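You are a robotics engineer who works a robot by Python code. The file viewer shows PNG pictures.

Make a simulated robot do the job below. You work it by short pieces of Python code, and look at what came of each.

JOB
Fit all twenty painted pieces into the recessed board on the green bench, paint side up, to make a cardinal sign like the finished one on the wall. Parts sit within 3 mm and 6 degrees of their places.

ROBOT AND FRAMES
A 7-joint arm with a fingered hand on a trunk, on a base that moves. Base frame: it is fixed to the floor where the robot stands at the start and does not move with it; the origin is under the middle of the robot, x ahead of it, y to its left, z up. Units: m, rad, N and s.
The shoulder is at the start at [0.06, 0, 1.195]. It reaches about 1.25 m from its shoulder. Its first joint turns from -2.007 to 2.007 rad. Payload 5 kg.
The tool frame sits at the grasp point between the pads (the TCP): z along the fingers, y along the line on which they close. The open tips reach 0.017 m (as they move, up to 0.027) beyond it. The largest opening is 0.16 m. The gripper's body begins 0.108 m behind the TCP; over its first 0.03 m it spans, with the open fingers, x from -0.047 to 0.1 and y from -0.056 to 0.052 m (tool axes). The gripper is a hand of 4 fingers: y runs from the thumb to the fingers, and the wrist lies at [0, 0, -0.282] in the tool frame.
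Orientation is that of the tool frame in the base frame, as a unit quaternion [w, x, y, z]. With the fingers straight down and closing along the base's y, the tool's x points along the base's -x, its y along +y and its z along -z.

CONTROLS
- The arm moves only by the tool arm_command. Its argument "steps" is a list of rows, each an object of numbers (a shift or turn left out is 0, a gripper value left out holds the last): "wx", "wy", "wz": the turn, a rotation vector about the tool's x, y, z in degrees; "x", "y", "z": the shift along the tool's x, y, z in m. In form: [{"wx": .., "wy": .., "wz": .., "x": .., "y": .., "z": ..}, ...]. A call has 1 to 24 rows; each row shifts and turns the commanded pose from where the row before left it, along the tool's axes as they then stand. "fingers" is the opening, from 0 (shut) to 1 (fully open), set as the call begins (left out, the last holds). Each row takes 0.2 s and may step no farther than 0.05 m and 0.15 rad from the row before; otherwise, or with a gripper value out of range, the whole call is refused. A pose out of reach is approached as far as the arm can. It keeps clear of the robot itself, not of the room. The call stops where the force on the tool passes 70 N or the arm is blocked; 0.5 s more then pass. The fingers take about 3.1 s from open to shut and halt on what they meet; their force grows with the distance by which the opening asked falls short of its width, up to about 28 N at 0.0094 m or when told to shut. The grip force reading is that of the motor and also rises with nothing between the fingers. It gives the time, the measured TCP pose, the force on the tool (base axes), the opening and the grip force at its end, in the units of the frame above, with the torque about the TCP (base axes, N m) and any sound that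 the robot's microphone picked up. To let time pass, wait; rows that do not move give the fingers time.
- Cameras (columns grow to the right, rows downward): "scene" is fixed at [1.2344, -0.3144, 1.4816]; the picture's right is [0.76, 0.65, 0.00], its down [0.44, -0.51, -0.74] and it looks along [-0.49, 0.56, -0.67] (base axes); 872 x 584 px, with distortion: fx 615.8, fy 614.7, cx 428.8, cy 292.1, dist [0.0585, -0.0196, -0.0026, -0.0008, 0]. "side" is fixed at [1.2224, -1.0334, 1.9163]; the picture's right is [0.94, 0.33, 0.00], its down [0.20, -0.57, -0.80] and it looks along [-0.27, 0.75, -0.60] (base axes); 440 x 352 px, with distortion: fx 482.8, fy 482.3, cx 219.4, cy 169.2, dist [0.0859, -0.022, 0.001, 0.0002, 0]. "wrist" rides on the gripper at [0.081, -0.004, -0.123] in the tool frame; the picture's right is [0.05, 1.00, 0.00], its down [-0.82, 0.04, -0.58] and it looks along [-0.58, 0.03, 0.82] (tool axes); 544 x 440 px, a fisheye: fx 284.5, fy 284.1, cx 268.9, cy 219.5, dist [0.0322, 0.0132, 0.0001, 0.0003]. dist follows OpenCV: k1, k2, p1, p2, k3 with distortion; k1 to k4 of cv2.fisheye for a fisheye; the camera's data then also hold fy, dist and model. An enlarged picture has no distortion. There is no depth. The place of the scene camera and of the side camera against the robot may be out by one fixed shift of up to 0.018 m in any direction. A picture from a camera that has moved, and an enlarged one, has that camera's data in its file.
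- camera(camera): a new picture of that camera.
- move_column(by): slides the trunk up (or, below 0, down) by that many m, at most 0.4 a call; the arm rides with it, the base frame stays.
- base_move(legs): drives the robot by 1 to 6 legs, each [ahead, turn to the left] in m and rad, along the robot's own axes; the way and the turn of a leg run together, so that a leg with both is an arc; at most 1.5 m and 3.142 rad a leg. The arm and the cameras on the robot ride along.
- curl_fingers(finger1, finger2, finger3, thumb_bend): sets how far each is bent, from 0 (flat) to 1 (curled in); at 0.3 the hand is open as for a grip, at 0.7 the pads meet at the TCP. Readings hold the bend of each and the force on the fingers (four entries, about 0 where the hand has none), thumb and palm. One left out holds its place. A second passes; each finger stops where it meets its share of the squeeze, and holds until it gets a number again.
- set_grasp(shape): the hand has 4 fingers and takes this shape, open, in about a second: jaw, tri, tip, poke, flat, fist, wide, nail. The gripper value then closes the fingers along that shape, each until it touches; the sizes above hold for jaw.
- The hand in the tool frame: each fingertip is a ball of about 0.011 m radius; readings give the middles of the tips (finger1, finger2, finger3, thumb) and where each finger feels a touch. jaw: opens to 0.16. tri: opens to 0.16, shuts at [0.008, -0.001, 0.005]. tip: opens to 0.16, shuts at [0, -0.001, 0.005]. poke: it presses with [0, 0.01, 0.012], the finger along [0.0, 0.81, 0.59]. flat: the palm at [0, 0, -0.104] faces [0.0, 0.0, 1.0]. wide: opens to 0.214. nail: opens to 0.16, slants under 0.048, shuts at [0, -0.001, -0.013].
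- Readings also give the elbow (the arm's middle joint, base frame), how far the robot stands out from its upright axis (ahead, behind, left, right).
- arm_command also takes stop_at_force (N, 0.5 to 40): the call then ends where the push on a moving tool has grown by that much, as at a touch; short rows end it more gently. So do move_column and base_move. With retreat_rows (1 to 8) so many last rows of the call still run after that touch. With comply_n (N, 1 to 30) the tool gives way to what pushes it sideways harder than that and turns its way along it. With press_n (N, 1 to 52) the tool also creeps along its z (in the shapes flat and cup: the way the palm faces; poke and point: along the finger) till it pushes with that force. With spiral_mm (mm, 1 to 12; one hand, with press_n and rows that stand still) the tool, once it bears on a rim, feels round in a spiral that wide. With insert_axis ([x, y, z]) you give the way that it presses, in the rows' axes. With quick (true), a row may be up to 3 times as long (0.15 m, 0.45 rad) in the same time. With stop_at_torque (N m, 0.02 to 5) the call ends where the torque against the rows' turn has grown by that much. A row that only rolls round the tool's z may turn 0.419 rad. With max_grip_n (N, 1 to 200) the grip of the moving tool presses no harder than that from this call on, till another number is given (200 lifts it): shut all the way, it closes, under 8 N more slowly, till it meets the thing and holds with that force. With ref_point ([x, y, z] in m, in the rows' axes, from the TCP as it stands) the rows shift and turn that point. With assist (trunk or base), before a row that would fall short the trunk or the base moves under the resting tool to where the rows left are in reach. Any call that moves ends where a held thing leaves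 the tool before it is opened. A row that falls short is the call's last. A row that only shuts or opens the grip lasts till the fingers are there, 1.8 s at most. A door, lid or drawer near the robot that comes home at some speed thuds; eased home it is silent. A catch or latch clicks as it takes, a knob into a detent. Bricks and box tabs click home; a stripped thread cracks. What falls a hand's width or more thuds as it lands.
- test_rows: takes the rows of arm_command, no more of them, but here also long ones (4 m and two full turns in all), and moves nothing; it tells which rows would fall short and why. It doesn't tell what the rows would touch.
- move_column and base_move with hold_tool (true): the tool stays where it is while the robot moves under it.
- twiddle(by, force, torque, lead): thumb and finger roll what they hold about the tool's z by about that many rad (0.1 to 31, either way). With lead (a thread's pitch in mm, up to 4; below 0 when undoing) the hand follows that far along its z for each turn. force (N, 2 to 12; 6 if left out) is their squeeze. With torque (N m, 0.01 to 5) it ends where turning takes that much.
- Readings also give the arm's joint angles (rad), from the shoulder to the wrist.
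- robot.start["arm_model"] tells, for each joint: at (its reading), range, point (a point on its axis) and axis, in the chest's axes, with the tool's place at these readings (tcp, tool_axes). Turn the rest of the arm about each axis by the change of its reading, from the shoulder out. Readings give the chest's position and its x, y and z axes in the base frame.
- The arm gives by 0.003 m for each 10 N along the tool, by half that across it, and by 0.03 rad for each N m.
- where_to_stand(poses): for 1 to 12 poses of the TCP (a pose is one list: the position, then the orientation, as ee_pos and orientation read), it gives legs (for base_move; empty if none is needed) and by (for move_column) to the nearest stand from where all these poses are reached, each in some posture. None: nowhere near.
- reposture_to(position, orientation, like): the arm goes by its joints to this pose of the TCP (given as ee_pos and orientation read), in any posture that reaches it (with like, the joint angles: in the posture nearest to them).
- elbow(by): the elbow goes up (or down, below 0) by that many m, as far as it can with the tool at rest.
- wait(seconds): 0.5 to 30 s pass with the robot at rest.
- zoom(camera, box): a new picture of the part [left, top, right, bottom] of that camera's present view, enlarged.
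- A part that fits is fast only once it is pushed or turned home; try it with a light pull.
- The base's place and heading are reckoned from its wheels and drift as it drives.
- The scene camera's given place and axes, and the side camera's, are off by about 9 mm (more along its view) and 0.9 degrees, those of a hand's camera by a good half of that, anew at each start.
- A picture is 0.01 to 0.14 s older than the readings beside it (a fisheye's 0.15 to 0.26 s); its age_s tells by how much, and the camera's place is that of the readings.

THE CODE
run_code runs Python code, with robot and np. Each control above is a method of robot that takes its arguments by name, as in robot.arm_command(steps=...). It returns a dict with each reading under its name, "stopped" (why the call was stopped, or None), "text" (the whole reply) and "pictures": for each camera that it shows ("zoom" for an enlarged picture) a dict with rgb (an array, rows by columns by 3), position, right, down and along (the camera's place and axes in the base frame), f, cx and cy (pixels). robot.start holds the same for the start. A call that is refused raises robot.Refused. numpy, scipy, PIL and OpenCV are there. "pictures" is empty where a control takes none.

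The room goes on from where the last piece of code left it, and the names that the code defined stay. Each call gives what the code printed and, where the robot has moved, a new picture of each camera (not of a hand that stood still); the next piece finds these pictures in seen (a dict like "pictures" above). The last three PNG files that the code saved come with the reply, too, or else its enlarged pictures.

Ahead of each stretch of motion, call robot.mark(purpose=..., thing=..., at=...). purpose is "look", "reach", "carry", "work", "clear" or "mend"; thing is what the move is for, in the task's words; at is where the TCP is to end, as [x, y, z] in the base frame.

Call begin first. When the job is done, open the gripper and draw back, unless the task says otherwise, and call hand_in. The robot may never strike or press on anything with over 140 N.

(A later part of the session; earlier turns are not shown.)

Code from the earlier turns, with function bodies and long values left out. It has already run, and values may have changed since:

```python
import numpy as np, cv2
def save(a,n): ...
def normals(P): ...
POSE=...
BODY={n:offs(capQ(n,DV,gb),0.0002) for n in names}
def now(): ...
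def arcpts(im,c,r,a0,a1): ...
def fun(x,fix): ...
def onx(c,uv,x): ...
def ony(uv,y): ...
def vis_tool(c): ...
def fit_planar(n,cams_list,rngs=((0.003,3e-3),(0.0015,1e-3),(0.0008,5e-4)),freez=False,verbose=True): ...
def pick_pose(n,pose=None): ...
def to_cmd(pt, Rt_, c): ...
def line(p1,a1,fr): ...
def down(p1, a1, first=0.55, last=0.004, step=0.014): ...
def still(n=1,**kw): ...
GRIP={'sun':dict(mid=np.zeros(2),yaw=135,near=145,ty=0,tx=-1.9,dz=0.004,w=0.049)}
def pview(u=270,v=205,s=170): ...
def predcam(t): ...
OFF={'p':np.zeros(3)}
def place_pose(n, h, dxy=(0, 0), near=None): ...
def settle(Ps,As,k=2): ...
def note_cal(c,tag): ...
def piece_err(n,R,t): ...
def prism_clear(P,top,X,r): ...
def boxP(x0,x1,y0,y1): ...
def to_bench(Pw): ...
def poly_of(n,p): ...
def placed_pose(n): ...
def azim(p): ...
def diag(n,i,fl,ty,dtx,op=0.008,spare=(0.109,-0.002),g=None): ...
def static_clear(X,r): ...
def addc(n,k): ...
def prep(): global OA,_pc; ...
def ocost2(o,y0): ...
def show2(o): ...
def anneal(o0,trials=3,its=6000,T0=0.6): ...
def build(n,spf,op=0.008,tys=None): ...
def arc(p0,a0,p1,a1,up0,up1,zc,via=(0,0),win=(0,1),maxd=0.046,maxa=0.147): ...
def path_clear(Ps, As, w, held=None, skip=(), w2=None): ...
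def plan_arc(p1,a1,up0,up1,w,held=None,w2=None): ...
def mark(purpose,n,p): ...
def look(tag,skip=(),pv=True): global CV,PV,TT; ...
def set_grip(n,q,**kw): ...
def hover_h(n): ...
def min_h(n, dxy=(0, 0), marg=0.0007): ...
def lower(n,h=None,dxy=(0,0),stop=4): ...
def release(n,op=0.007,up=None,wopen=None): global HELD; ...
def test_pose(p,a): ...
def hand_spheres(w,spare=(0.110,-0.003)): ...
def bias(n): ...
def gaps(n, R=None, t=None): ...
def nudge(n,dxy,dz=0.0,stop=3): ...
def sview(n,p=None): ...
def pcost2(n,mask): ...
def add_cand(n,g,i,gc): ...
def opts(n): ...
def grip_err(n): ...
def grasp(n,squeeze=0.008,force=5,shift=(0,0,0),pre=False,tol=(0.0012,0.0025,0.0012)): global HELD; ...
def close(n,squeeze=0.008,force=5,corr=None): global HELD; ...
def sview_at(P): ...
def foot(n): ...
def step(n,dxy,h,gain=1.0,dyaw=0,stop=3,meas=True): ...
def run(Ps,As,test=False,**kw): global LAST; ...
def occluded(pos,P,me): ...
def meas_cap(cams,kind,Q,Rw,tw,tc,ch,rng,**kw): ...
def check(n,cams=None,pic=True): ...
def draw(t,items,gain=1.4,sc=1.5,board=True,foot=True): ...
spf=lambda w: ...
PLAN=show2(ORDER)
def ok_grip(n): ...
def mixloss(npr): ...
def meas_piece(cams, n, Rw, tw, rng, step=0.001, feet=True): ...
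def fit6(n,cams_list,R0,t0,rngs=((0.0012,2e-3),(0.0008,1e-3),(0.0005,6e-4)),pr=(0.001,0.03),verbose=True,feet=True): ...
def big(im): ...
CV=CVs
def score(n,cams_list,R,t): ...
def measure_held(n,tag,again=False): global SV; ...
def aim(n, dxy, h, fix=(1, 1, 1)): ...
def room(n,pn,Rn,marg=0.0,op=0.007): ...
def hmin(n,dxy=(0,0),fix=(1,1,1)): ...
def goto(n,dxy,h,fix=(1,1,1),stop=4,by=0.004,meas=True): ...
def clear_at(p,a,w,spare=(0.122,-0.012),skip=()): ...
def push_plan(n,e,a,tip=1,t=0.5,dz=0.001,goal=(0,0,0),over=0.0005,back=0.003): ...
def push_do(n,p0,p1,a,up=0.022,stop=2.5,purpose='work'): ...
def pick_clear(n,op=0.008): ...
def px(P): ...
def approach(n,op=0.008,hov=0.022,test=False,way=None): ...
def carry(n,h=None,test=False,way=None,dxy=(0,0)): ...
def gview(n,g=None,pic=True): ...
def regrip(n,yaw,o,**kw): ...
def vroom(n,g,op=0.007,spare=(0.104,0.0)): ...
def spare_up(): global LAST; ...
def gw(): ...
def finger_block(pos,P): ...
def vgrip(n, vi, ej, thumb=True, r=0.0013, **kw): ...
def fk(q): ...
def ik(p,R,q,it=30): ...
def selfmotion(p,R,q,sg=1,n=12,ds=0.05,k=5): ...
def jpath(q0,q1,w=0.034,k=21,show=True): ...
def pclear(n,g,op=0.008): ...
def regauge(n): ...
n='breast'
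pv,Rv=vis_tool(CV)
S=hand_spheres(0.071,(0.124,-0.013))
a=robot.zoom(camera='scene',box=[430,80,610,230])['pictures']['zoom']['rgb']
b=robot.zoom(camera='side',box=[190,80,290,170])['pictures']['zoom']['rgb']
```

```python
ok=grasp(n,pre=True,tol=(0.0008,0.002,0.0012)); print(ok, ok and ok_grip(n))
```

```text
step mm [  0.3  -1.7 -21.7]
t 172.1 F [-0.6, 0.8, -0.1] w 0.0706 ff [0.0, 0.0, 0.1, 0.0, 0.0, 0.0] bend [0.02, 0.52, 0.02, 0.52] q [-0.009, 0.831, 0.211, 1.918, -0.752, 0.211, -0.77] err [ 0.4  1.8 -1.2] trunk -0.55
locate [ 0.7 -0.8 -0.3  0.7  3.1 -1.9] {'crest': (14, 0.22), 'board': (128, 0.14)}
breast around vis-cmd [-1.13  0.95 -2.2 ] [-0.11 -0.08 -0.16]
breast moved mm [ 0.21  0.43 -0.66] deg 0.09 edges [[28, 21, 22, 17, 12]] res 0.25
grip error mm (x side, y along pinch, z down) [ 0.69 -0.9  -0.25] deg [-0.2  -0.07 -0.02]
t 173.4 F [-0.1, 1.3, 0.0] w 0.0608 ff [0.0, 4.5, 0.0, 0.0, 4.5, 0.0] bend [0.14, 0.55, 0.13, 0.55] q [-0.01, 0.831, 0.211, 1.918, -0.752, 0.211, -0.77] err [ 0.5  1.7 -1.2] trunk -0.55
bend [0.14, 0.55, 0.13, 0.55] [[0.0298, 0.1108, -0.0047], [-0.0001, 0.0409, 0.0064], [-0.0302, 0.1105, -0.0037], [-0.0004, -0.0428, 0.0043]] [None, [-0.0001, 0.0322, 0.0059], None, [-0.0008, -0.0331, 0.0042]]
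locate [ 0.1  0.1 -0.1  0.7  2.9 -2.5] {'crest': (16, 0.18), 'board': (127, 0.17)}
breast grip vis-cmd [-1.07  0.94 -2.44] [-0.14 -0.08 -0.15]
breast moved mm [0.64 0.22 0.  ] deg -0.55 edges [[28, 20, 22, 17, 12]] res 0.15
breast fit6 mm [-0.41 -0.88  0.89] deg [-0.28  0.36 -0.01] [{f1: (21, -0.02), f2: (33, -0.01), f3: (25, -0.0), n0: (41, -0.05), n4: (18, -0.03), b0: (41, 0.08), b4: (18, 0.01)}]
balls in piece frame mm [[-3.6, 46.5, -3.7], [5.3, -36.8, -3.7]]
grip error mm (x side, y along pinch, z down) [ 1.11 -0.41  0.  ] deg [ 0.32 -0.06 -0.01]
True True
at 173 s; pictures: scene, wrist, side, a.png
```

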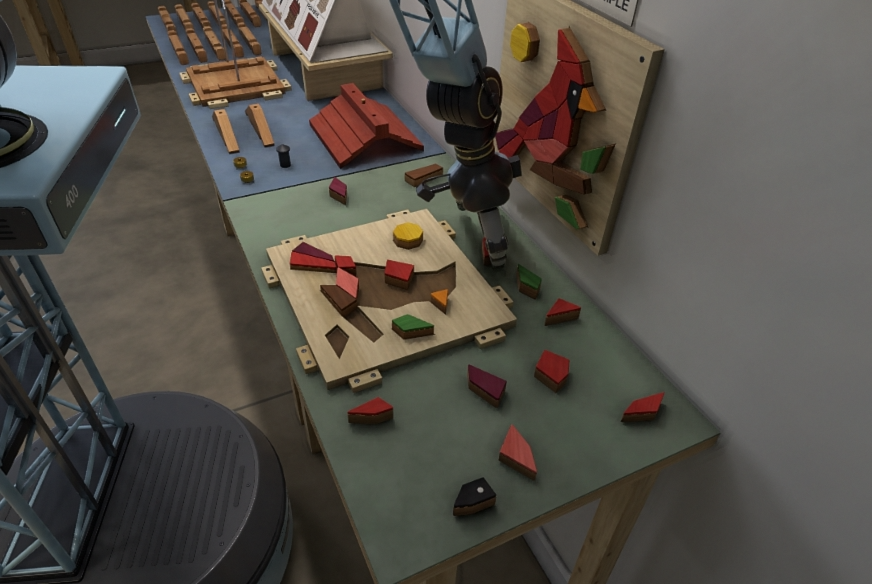

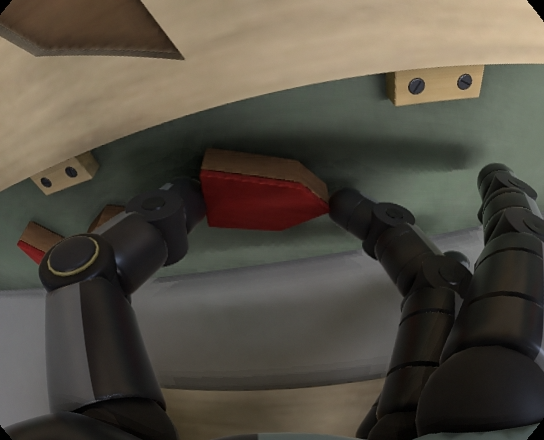

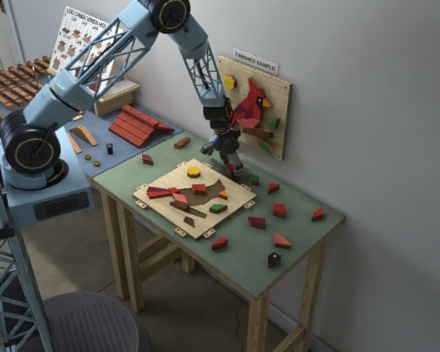

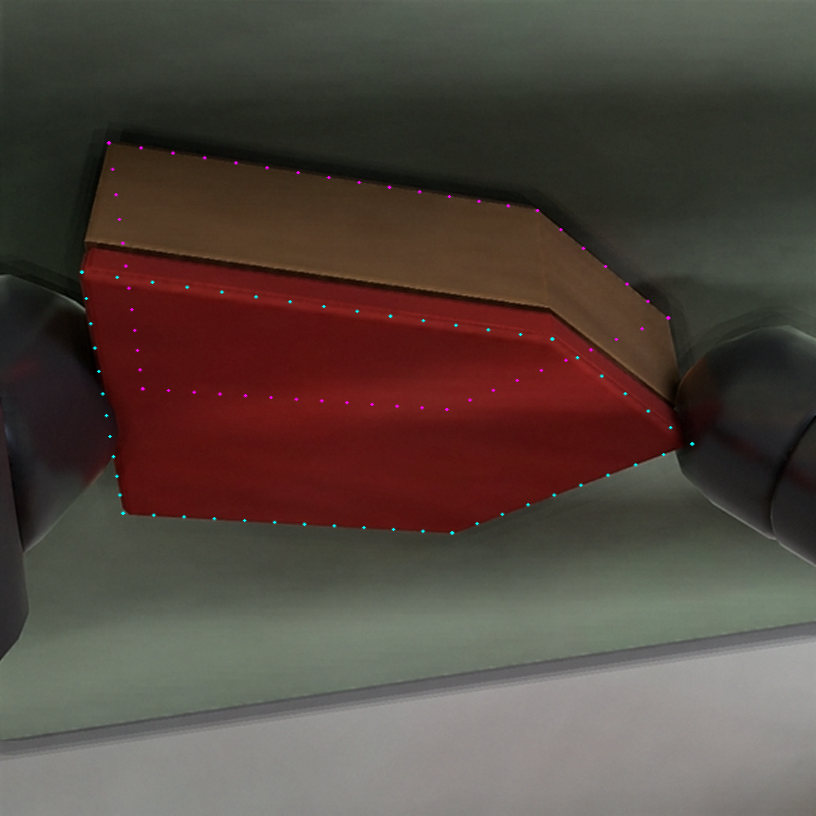

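```python
s=open('lib.py').read(); i=s.rindex('def arc('); c1=s[i:s.index('def path_clear')]
c1=c1.replace("q0=p0+up0*ez; q1=p1+up1*ez; s=np.linspace(0,1,400)[:,None]; eY=Rz(F[2])[:,1]","eY=Rz(F[2])[:,1]; q0=p0+up0*ez-SL[0]*eY; q1=p1+up1*ez-SL[1]*eY; s=np.linspace(0,1,400)[:,None]")
i=s.rindex('def plan_arc('); c2=s[i:s.index('def mark(')].replace('assert best[0]>-0.003','assert best[0]>-0.003 and best[4]>0.005')
code='SL=[0,0]\n'+c1+c2; exec(code); open('lib.py','a').write('\n'+code)
SL[:]=[0.014,0]; OFF['p']=np.array([-0.002,0.0002,-0.0015]); d=(-0.0006,-0.0005)
print(hover_h(n))
if carry(n,test=True,dxy=d): carry(n,dxy=d); hmin(n); print(bias(n))
SL[:]=[0,0]
```

```text
0.02870526387096782
path rows 13 clear low 13.5 wall 12.7 ((0, 0.1), 0)
13 every row is in reach

path rows 13 clear low 13.5 wall 12.7 ((0, 0.1), 0)
t 176.9 F [-0.5, 0.1, 0.0] w 0.0608 ff [0.0, 4.5, 0.0, 0.0, 4.5, 0.1] bend [0.23, 0.55, 0.22, 0.55] q [-0.393, 0.654, -0.305, 2.274, -0.346, 0.147, 0.037] err [ 0.2  0.1 -1.2] trunk -0.55
locate [ 0.2  0.7 -1.3 -6.7 -0.3 -1.3] {'neck': (23, 0.33), 'head': (12, 0.19), 'wingP1': (14, 0.37), 'leafD': (9, 0.22), 'board': (328, 0.1)}
breast over vis-cmd [-1.83  0.11 -2.61] [-0.07  0.13  0.36]
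starts [(164, 99), (151, 4), (150, 0), (149, -4)]
breast fit6 mm [-0.09 -0.06 -0.06] deg [0.02 0.1  0.13] [{f1: (19, 0.03), f2: (33, -0.02), f3: (25, 0.0), n0: (41, -0.02), n4: (17, -0.01), b0: (41, 0.3), b4: (18, -0.03)}, {f0: (35, -0.06), f4: (18, 0.03), n2: (33, -0.09), n3: (25, 0.06), b1: (8, -0.04), b2: (5, 0.21), b3: (14, 0.0)}]
breast off mm top [-0.46 -0.62] bottom [-0.43 -0.76] over floor 27.57 tilt/yaw [-0.36 -0.07  0.06]
in-hand drift mm [ 0.08 -0.09  0.04] deg [-0.02  0.1  -0.13]
gaps {'wall': 0.96, 'back': 1.79}
hand touches at foot height {'board': (-0.0, [30, 101, 2])}
[0.92782952 0.04659056]
at 177 s; pictures: scene, wrist, side, a.png
```

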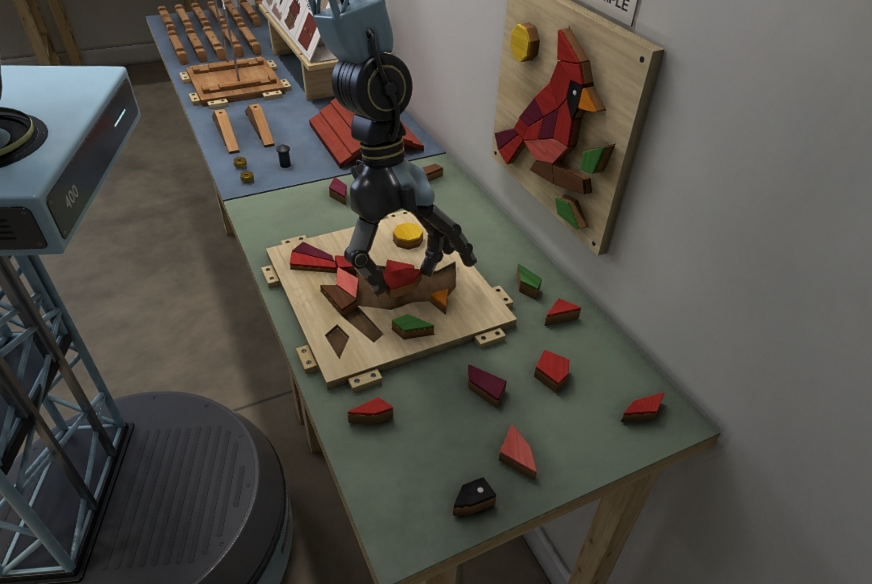

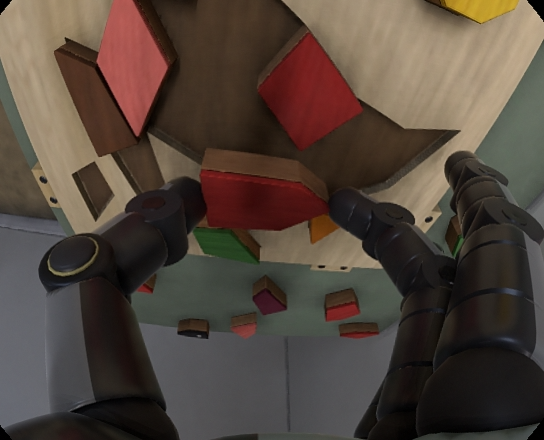

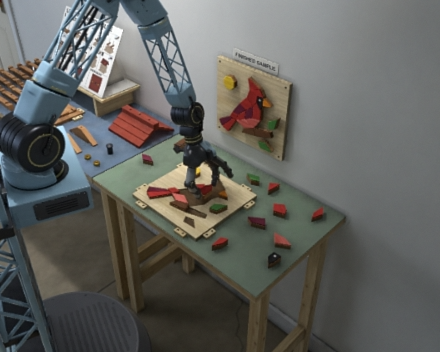

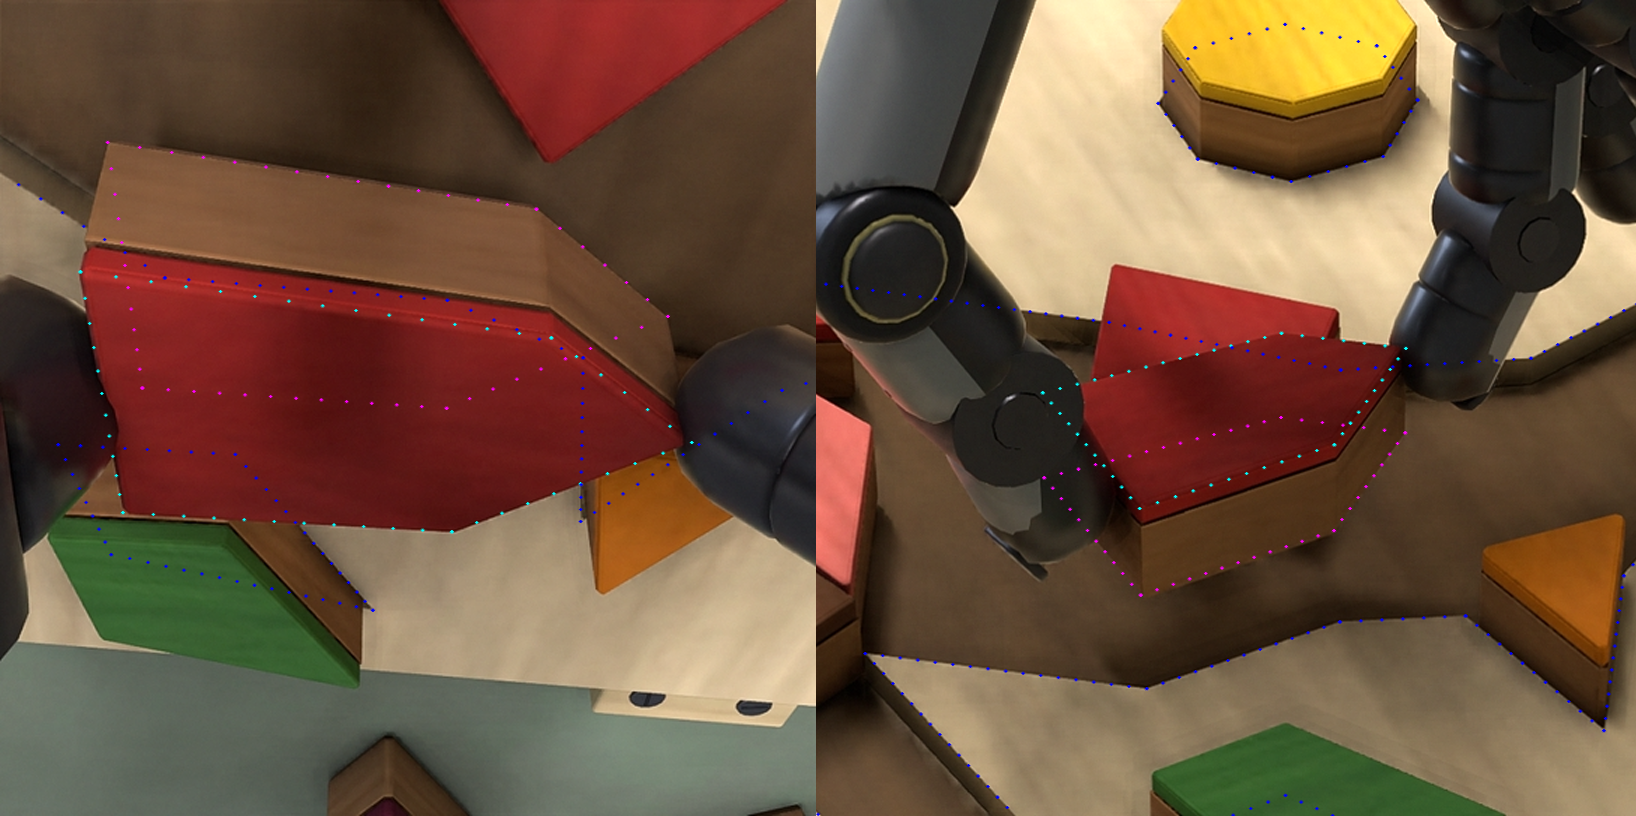

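```python
r=goto(n,(-0.0003,0.0),0.0015,fix=(0,0,0),by=0.006); hmin(n,(0.0004,0),(0,0,0))
```

```text
step mm [  0.43   0.64 -26.07] deg [0. 0. 0.]
t 179.0 F [0.0, -0.7, -0.9] w 0.0608 ff [0.0, 4.5, 0.0, 0.1, 4.5, 0.0] bend [0.23, 0.55, 0.22, 0.55] q [-0.4, 0.714, -0.311, 2.265, -0.34, 0.099, 0.047] err [ 0.5 -0.5 -0.3] trunk -0.55
mean F [-0.09, 0.32, -0.47] touch [None, [0.0006, 0.0319, 0.006], None, [-0.0002, -0.0333, 0.004]]
locate [-0.1 -0.1  1.3 -6.2 -0.6 -0.9] {'neck': (17, 0.66), 'head': (14, 0.29), 'board': (298, 0.16)}
breast down vis-cmd [-1.86 -0.65 -1.11] [-0.05  0.14  0.33]
starts [(209, 99), (176, -2), (176, 0), (173, 2)]
breast fit6 mm [ 0.05  0.01 -0.04] deg [ 0.09 -0.02  0.06] [{f1: (19, 0.02), f2: (33, -0.0), f3: (25, -0.01), n0: (41, -0.02), n4: (17, 0.01), b0: (38, 0.25), b4: (5, -0.07)}, {f0: (38, -0.03), f4: (18, 0.01), n2: (33, -0.07), n3: (24, 0.04), b1: (13, -0.04), b3: (23, 0.01)}]
breast off mm top [-0.   -0.53] bottom [ 0.02 -0.63] over floor 2.96 tilt/yaw [-0.24 -0.05  0.14]
in-hand drift mm [-0.03  0.02  0.05] deg [-0.11  0.01 -0.03]
gaps {'wall': 0.53, 'back': 2.01}
hand touches at foot height {'board': (1.9, [6, -53, 17])}
at 179 s; pictures: scene, wrist, side, a.png
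```

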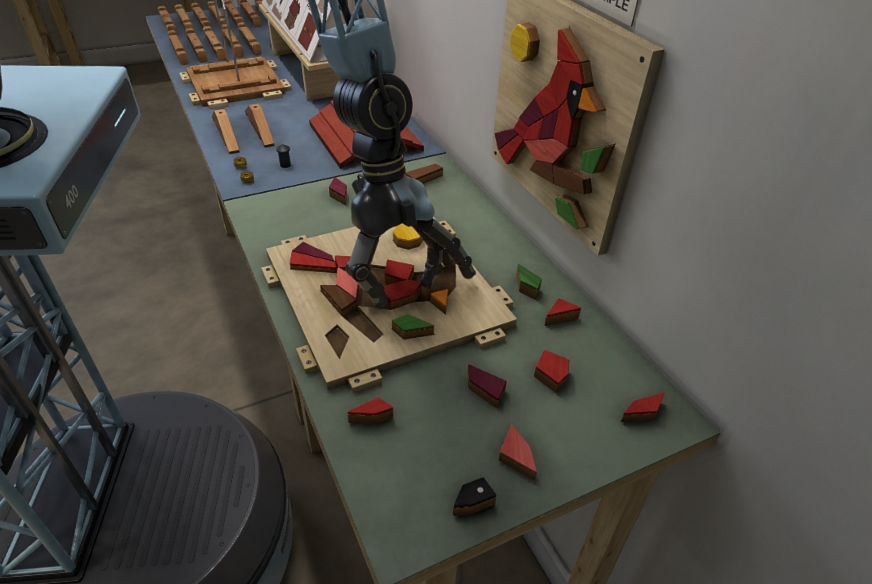

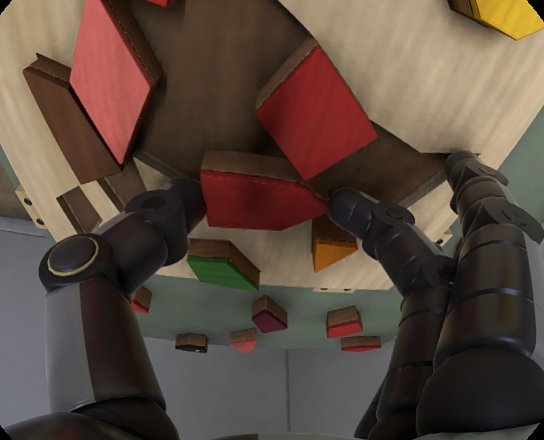

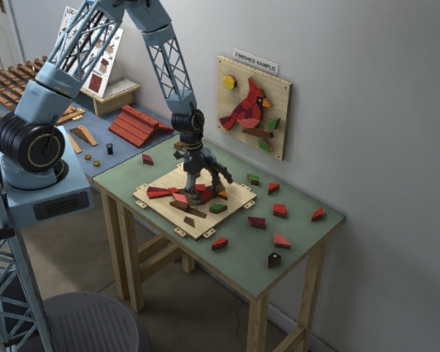

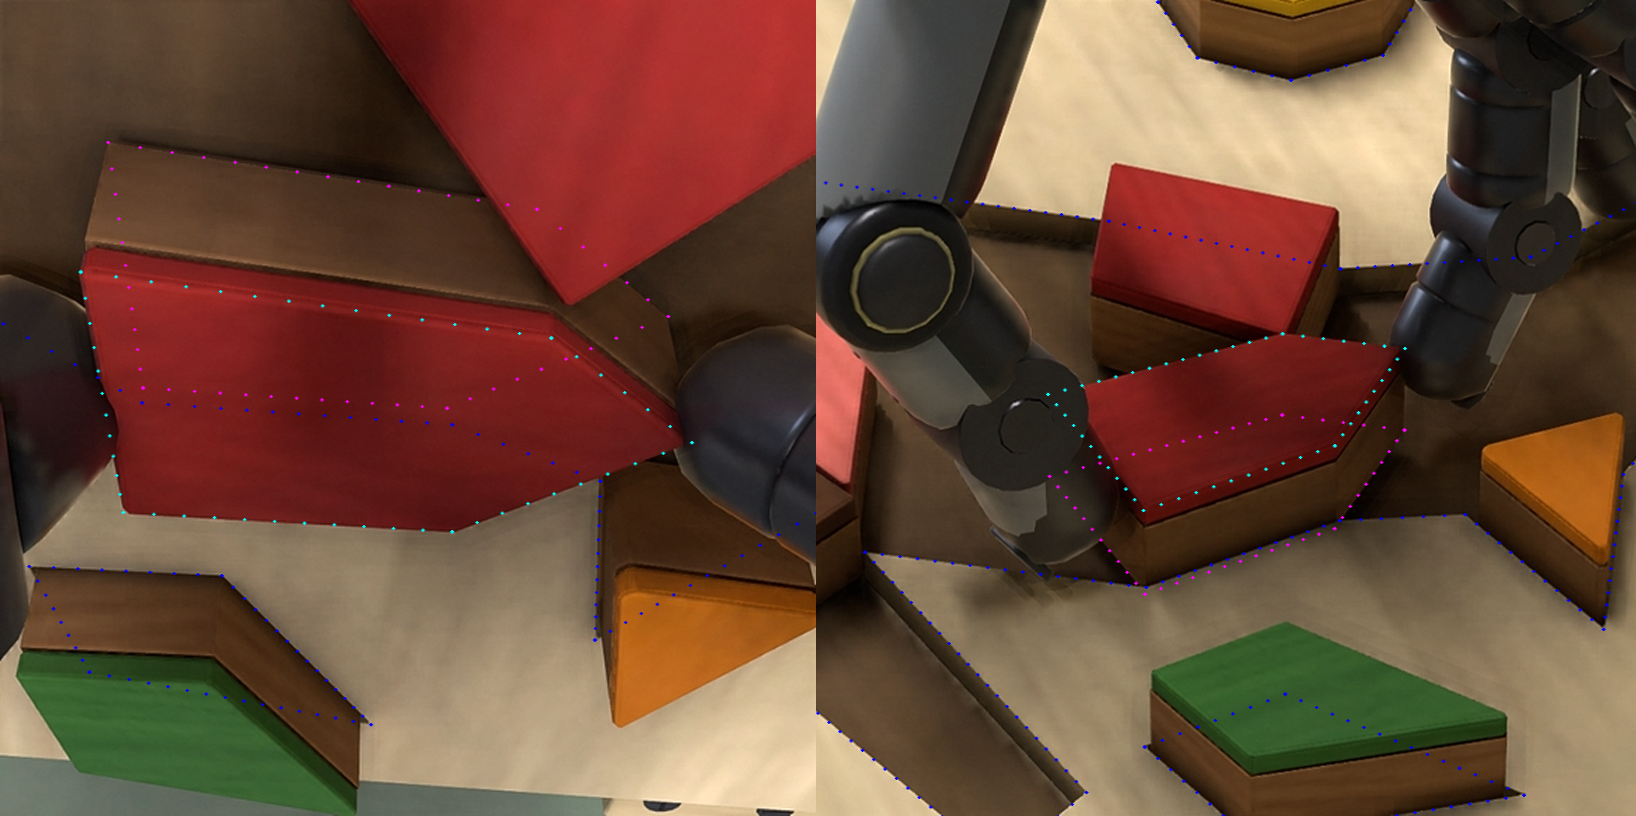

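```python
room(n,*aim(n,(0.0004,0),0,(0,0,0))[2:],op=0.004)
r=nudge(n,np.array([0.0006,0.0002]),dz=-0.0021,stop=4); print(r['touch']); pv,Rv=vis_tool(CV); room(n,pv-[0,0,foot(n)[1]],Rv,op=0.007)
```

```text
hand touches at foot height {'board': (0.6, [30, 101, 2])}
nudge mm [0.58 0.83]
t 180.0 F [-0.8, 0.5, 0.8] w 0.0607 ff [0.1, 4.7, 0.0, 0.0, 6.1, 0.0] bend [0.23, 0.55, 0.22, 0.55] q [-0.4, 0.717, -0.311, 2.262, -0.34, 0.101, 0.047] err [-1.   0.2  0.9] trunk -0.55
mean F [-0.2, 0.02, 1.5]
locate [-0.6  1.2  0.  -7.5 -0.5 -0.9] {'neck': (17, 0.7), 'head': (13, 0.7), 'board': (291, 0.16)}
breast home vis-cmd [-2.46 -0.28 -0.83] [-0.05  0.16  0.4 ]
starts [(214, 0), (214, -2), (213, 99), (212, 2)]
breast fit6 mm [ 0.05 -0.03 -0.06] deg [ 0.03 -0.13  0.08] [{f1: (21, -0.0), f2: (33, -0.0), f3: (25, 0.0), n0: (41, -0.02), n4: (18, -0.02), b0: (35, 0.06), b4: (4, -0.11)}, {f0: (38, -0.03), f4: (18, -0.0), n1: (3, -0.12), n2: (33, -0.09), n3: (24, 0.05), b1: (12, -0.01), b3: (20, 0.01)}]
breast off mm top [-0.18  0.54] bottom [-0.14  0.35] over floor 1.23 tilt/yaw [-0.48 -0.08  0.08]
in-hand drift mm [ 0.02  0.16 -0.08] deg [0.18 0.01 0.02]
gaps {'wall': 0.67, 'back': 1.32}
[None, [-0.0001, 0.0323, 0.0061], None, [-0.0006, -0.0355, 0.0075]]
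hand touches at foot height {'board': (1.6, [6, -53, 17])}
at 180 s; pictures: scene, wrist, side, a.png
```

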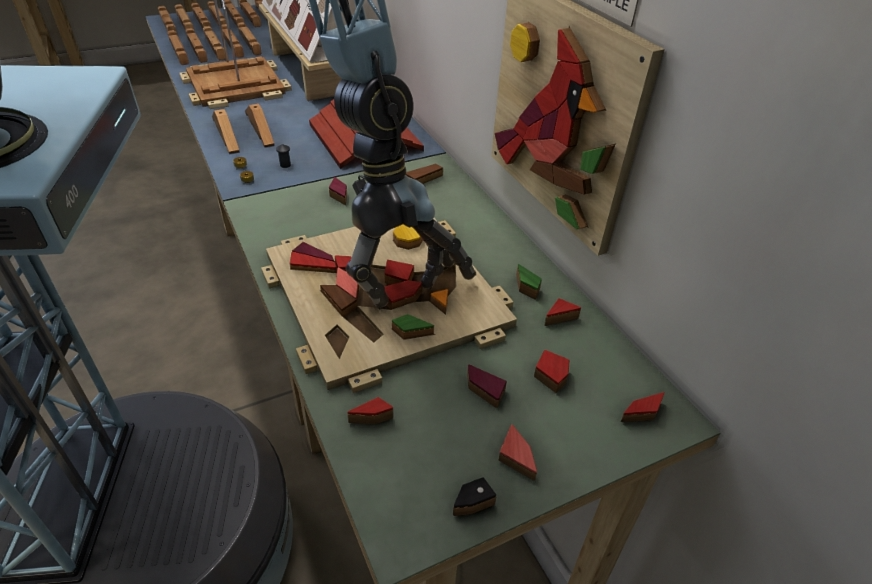

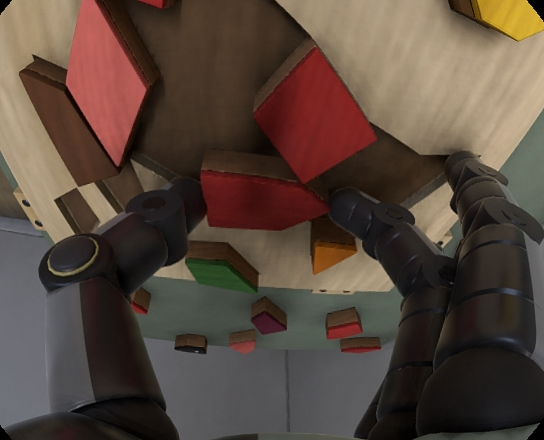

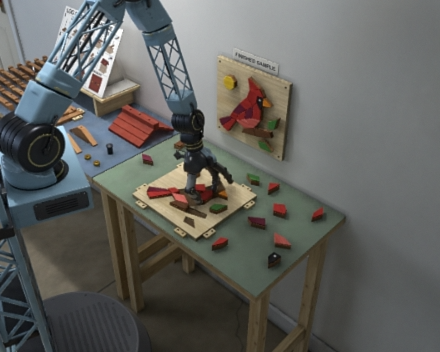

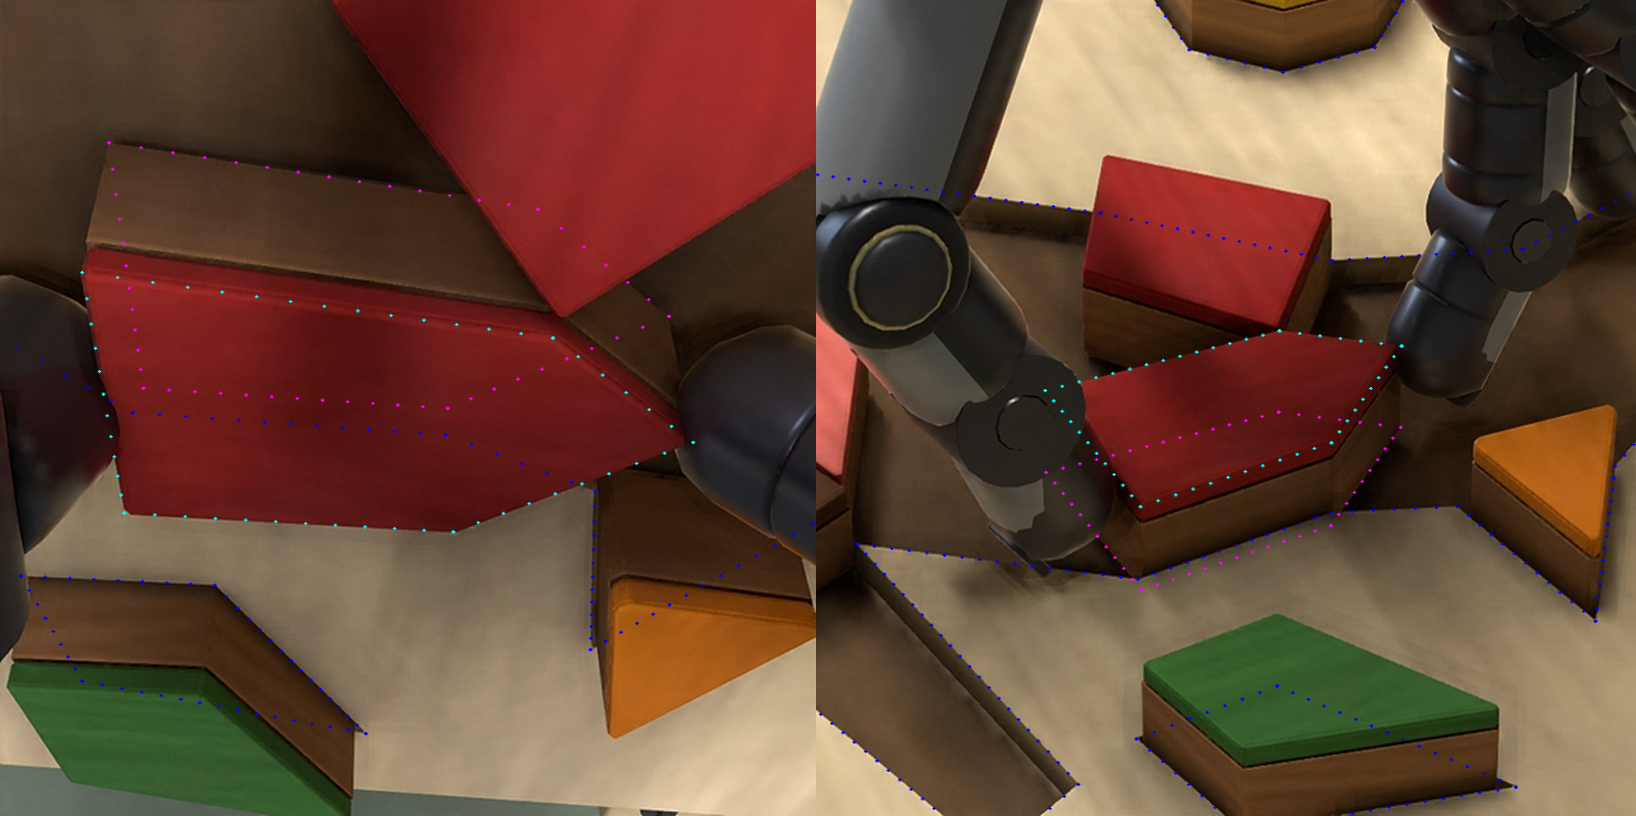

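```python
r=nudge(n,np.array([0.0008,0.0002]),dz=0.001,stop=4); print(r['touch'])
```

```text
nudge mm [ 0.94 -0.15]
t 181.0 F [-1.3, 0.6, 0.5] w 0.0607 ff [0.1, 4.8, 0.0, 0.1, 5.9, 0.0] bend [0.23, 0.55, 0.22, 0.55] q [-0.396, 0.717, -0.309, 2.26, -0.34, 0.103, 0.045] err [ 0.3 -0.6  0.1] trunk -0.55
mean F [-1.03, 0.64, 0.83]
locate [ 0.3  1.3 -1.  -8.   0.4 -2.1] {'neck': (17, 0.99), 'head': (13, 0.23), 'board': (299, 0.15)}
breast home vis-cmd [-2.21  0.03 -1.63] [-0.12  0.12  0.44]
starts [(215, -2), (213, 0), (212, 2), (69, 99)]
breast fit6 mm [ 0.05  0.   -0.04] deg [ 0.03 -0.06  0.06] [{f1: (22, 0.01), f2: (33, -0.0), f3: (25, -0.01), n0: (41, -0.02), n4: (18, -0.04), b0: (36, 0.07), b4: (5, -0.12)}, {f0: (39, -0.03), f4: (18, 0.02), n2: (33, -0.09), n3: (24, 0.05), b1: (10, -0.05), b3: (20, 0.02)}]
breast off mm top [0.85 0.83] bottom [0.17 0.5 ] over floor 1.53 tilt/yaw [-0.83  1.68 -0.24]
in-hand drift mm [-0.01  0.06 -0.09] deg [0.19 1.74 0.25]
gaps {'wall': 0.29, 'back': 1.68}
[None, [0.0003, 0.0323, 0.0058], None, [0.0004, -0.0356, 0.0058]]
at 181 s; pictures: scene, wrist, side, a.png
```

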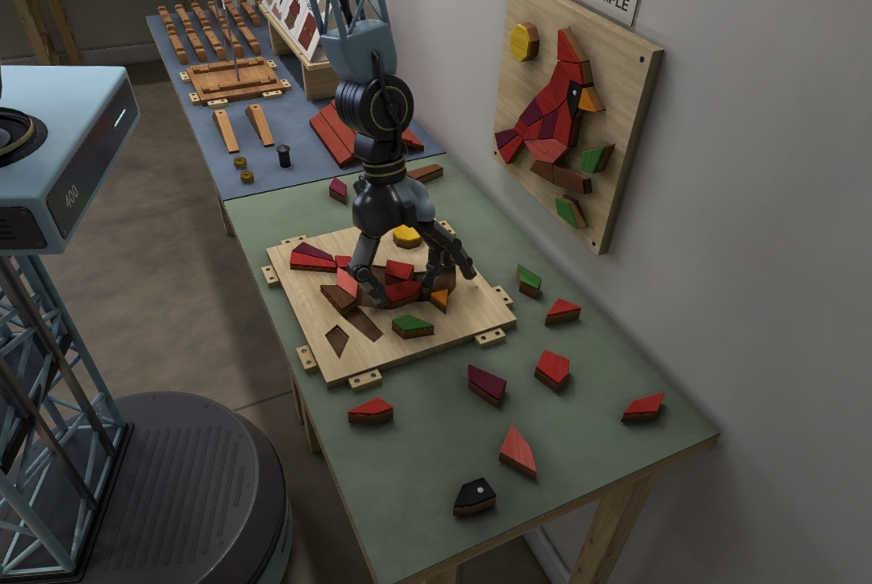

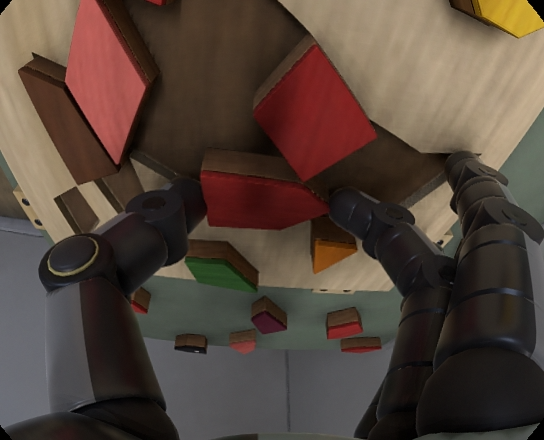

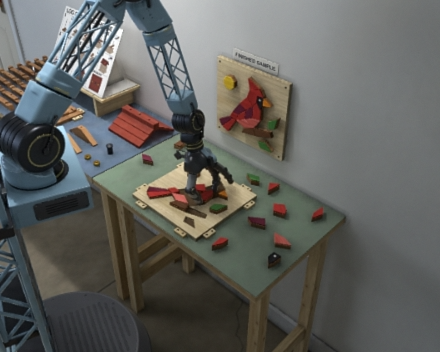

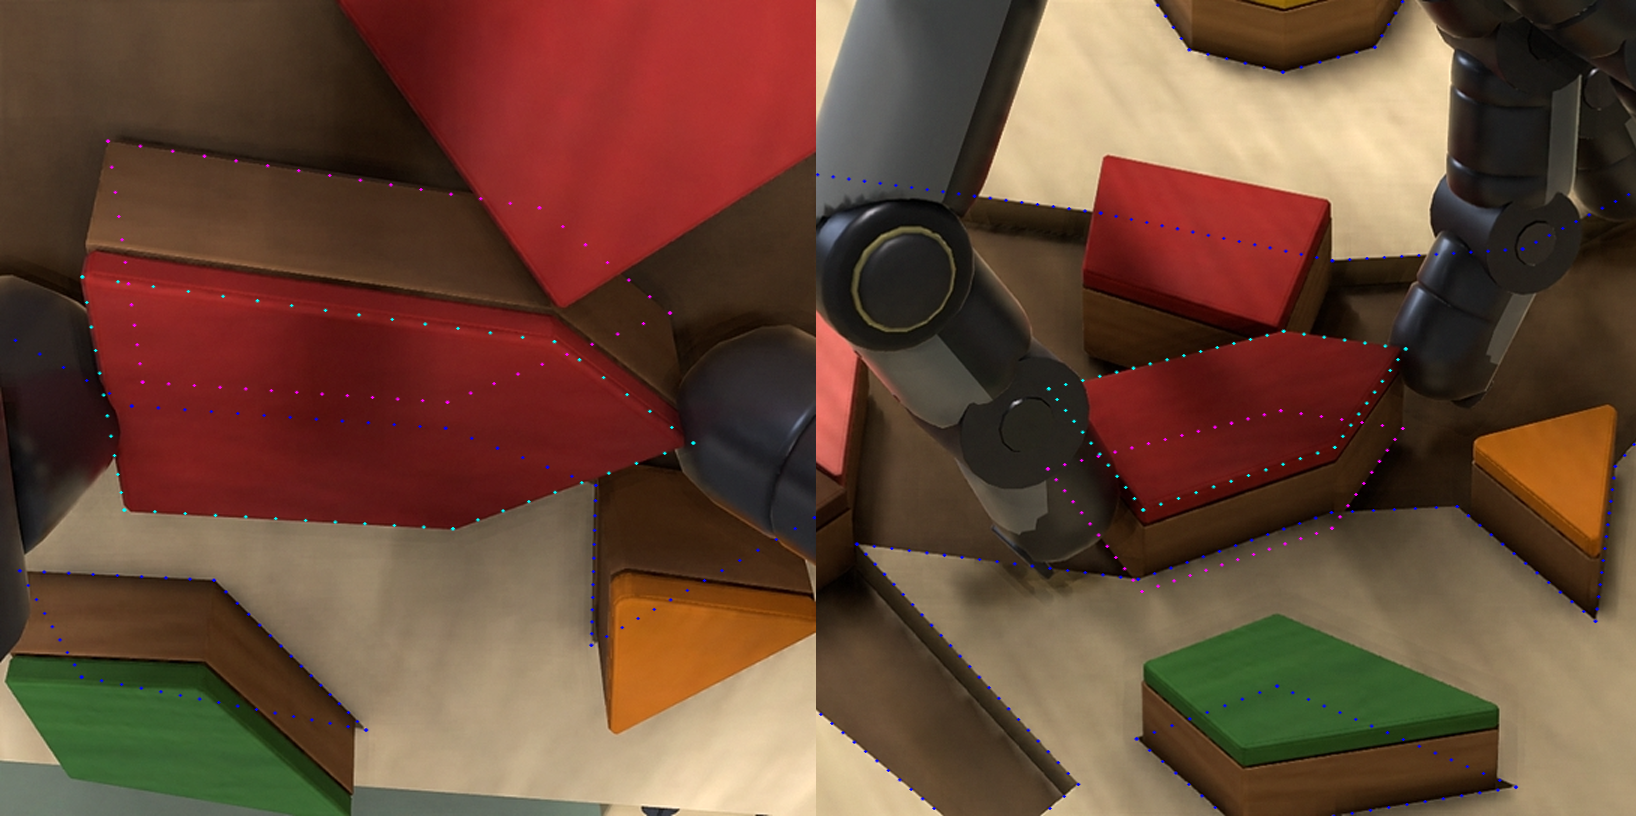

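```python
e,h,rv=foot(n); r=nudge(n,e+[0,-0.0002],dz=0.0012,stop=4); print(r['touch'])
if abs(r['finger forces'][4]-r['finger forces'][1])<0.5: release(n,op=0.006)
```

```text
nudge mm [ 0.  -0.2]
t 182.0 F [-1.0, -0.4, -0.2] w 0.0607 ff [0.0, 4.7, 0.0, 0.0, 4.6, 0.1] bend [0.23, 0.55, 0.22, 0.55] q [-0.398, 0.712, -0.311, 2.264, -0.34, 0.101, 0.045] err [-0.   1.2 -0. ] trunk -0.55
mean F [-0.22, 0.07, 0.03]
locate [-0.6  0.7  0.6 -5.6 -0.6 -1.4] {'neck': (17, 0.59), 'head': (13, 0.21), 'board': (295, 0.15)}
breast home vis-cmd [-2.74  0.03 -0.79] [-0.08  0.13  0.3 ]
starts [(193, -2), (189, 0), (185, 2), (105, 99)]
breast fit6 mm [ 0.14 -0.09 -0.17] deg [ 0.22 -0.31  0.33] [{f1: (22, -0.01), f2: (33, 0.0), f3: (25, -0.02), n0: (41, -0.02), n4: (18, -0.03), b0: (37, 0.32), b4: (7, -0.08)}, {f0: (39, -0.03), f4: (18, 0.01), n2: (33, -0.1), n3: (25, 0.02), b1: (13, -0.02), b3: (20, 0.0)}]
breast off mm top [0.39 0.39] bottom [0.2  0.22] over floor 3.48 tilt/yaw [-0.42  0.48  0.03]
in-hand drift mm [ 0.   -0.03  0.08] deg [-0.19 -1.22 -0.22]
gaps {'wall': 0.34, 'back': 1.71}
[None, [-0.0003, 0.0316, 0.0068], None, [0.0002, -0.0326, 0.0032]]
t 184.3 F [0.5, 0.1, 0.3] w 0.069 ff [0.0, 0.1, 0.0, 0.0, 0.0, 0.0] bend [0.06, 0.53, 0.01, 0.53] q [-0.391, 0.66, -0.304, 2.271, -0.344, 0.145, 0.033] err [-0.9 -0.3 -0.6] trunk -0.55
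locate [ 0.4  1.  -1.1 -6.1 -0.6 -0.6] {'neck': (23, 0.69), 'head': (15, 0.34), 'wingP1': (14, 0.53), 'leafD': (12, 0.21), 'board': (349, 0.11)}
breast up vis-cmd [-2.28  0.39 -1.65] [-0.03  0.14  0.32]
breast fit6 mm [0.45 0.35 0.48] deg [ 0.04  0.48 -0.03] [{f1: (31, 0.02), f2: (33, -0.02), f3: (25, 0.01), n0: (41, -0.0), n4: (18, -0.02), b0: (37, -0.0)}, {f0: (36, -0.01), f4: (18, 0.01), n1: (22, 0.0), n2: (33, -0.14), n3: (25, 0.07), b1: (22, -0.02), b3: (21, 0.01)}]
breast off mm top [0.27 0.5 ] bottom [0.09 0.44] over floor 0.48 tilt/yaw [-0.16  0.46 -0.03]
breast seated at [0.36 0.49] 0.13
at 184 s; pictures: scene, wrist, side, a.png
```

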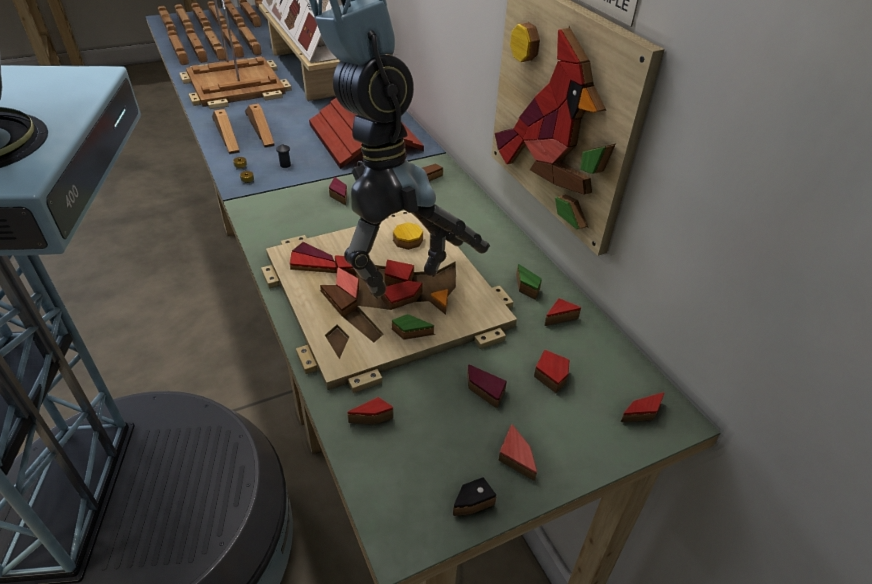

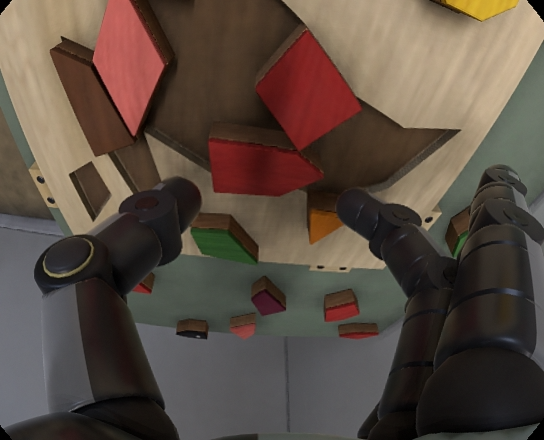

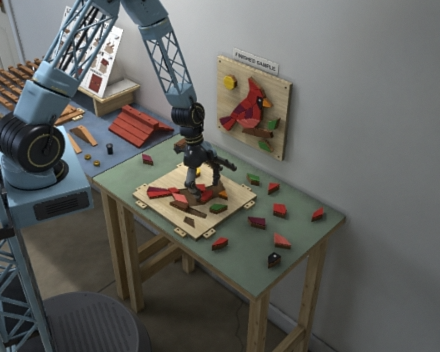

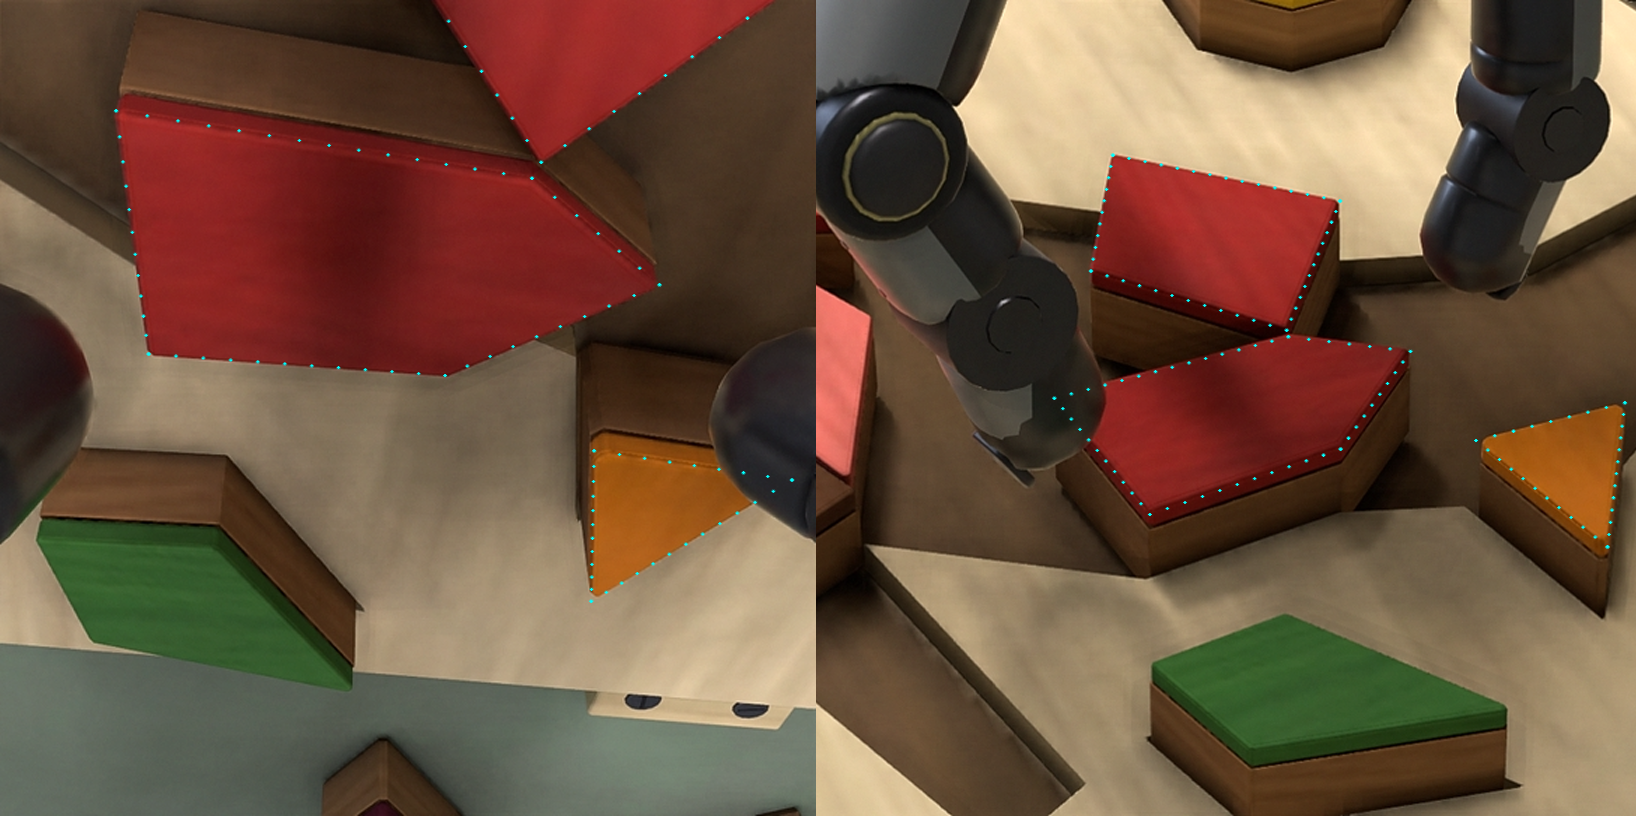

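```python
n='belly1'; set_grip(n,PLAN[n]); print((BODY[n]*1000).round(1).tolist(),np.degrees(np.arctan2(*normals(BODY[n]).T[::-1])).round(1),np.degrees(POSE[n][2]),POSE[n])
print({k:PLAN[n][k] for k in ('yaw','ty','tx','dz','ypick','yplace','w','mid')}); gview(n); pclear(n,GRIP[n]); vroom(n,GRIP[n],spare=(0.1,0.002))
```

```text
[[-37.7, -3.8], [5.0, -23.4], [34.2, 19.4], [-2.6, 15.6]] [-114.7  -34.3   95.9  118.9] -25.00004160326432 [ 0.36200022  0.02978513 -0.43633304  0.00410998]
{'yaw': np.float64(312.0), 'ty': 0, 'tx': np.float64(-2.4428297499557736), 'dz': np.float64(0.0016), 'ypick': np.float64(-73.00004160326435), 'yplace': np.float64(-48.000000000000014), 'w': np.float64(0.03279122161865235), 'mid': array([0.00230883, 0.00042474])}
do -3.0 {'fa': 13.9, 'm1': 8.6, 'm2': 12.3, 'com': 3.5, 'w': 34.2, 'j1': 1.0, 'j2': 3.0}
do -1.5 {'fa': 13.9, 'm1': 10.2, 'm2': 10.8, 'com': 2.0, 'w': 33.5, 'j1': 1.0, 'j2': 3.0}
do 0 {'fa': 13.9, 'm1': 11.7, 'm2': 9.2, 'com': 0.5, 'w': 32.8, 'j1': 1.0, 'j2': 3.0}
do 1.5 {'fa': 13.9, 'm1': 13.2, 'm2': 7.7, 'com': 1.0, 'w': 32.1, 'j1': 1.0, 'j2': 3.0}
do 3.0 {'fa': 14.0, 'm1': 14.8, 'm2': 6.1, 'com': 2.5, 'w': 31.4, 'j1': 1.0, 'j2': 3.0}
tool x (shift +x) points along [0.74 0.67]  do+ along [0.74 0.67]
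pick -73 wall 151.6 {'static': 4.3} place {'board': (0.9, [6, 27, 18])}
at 184 s; pictures: g.png
```

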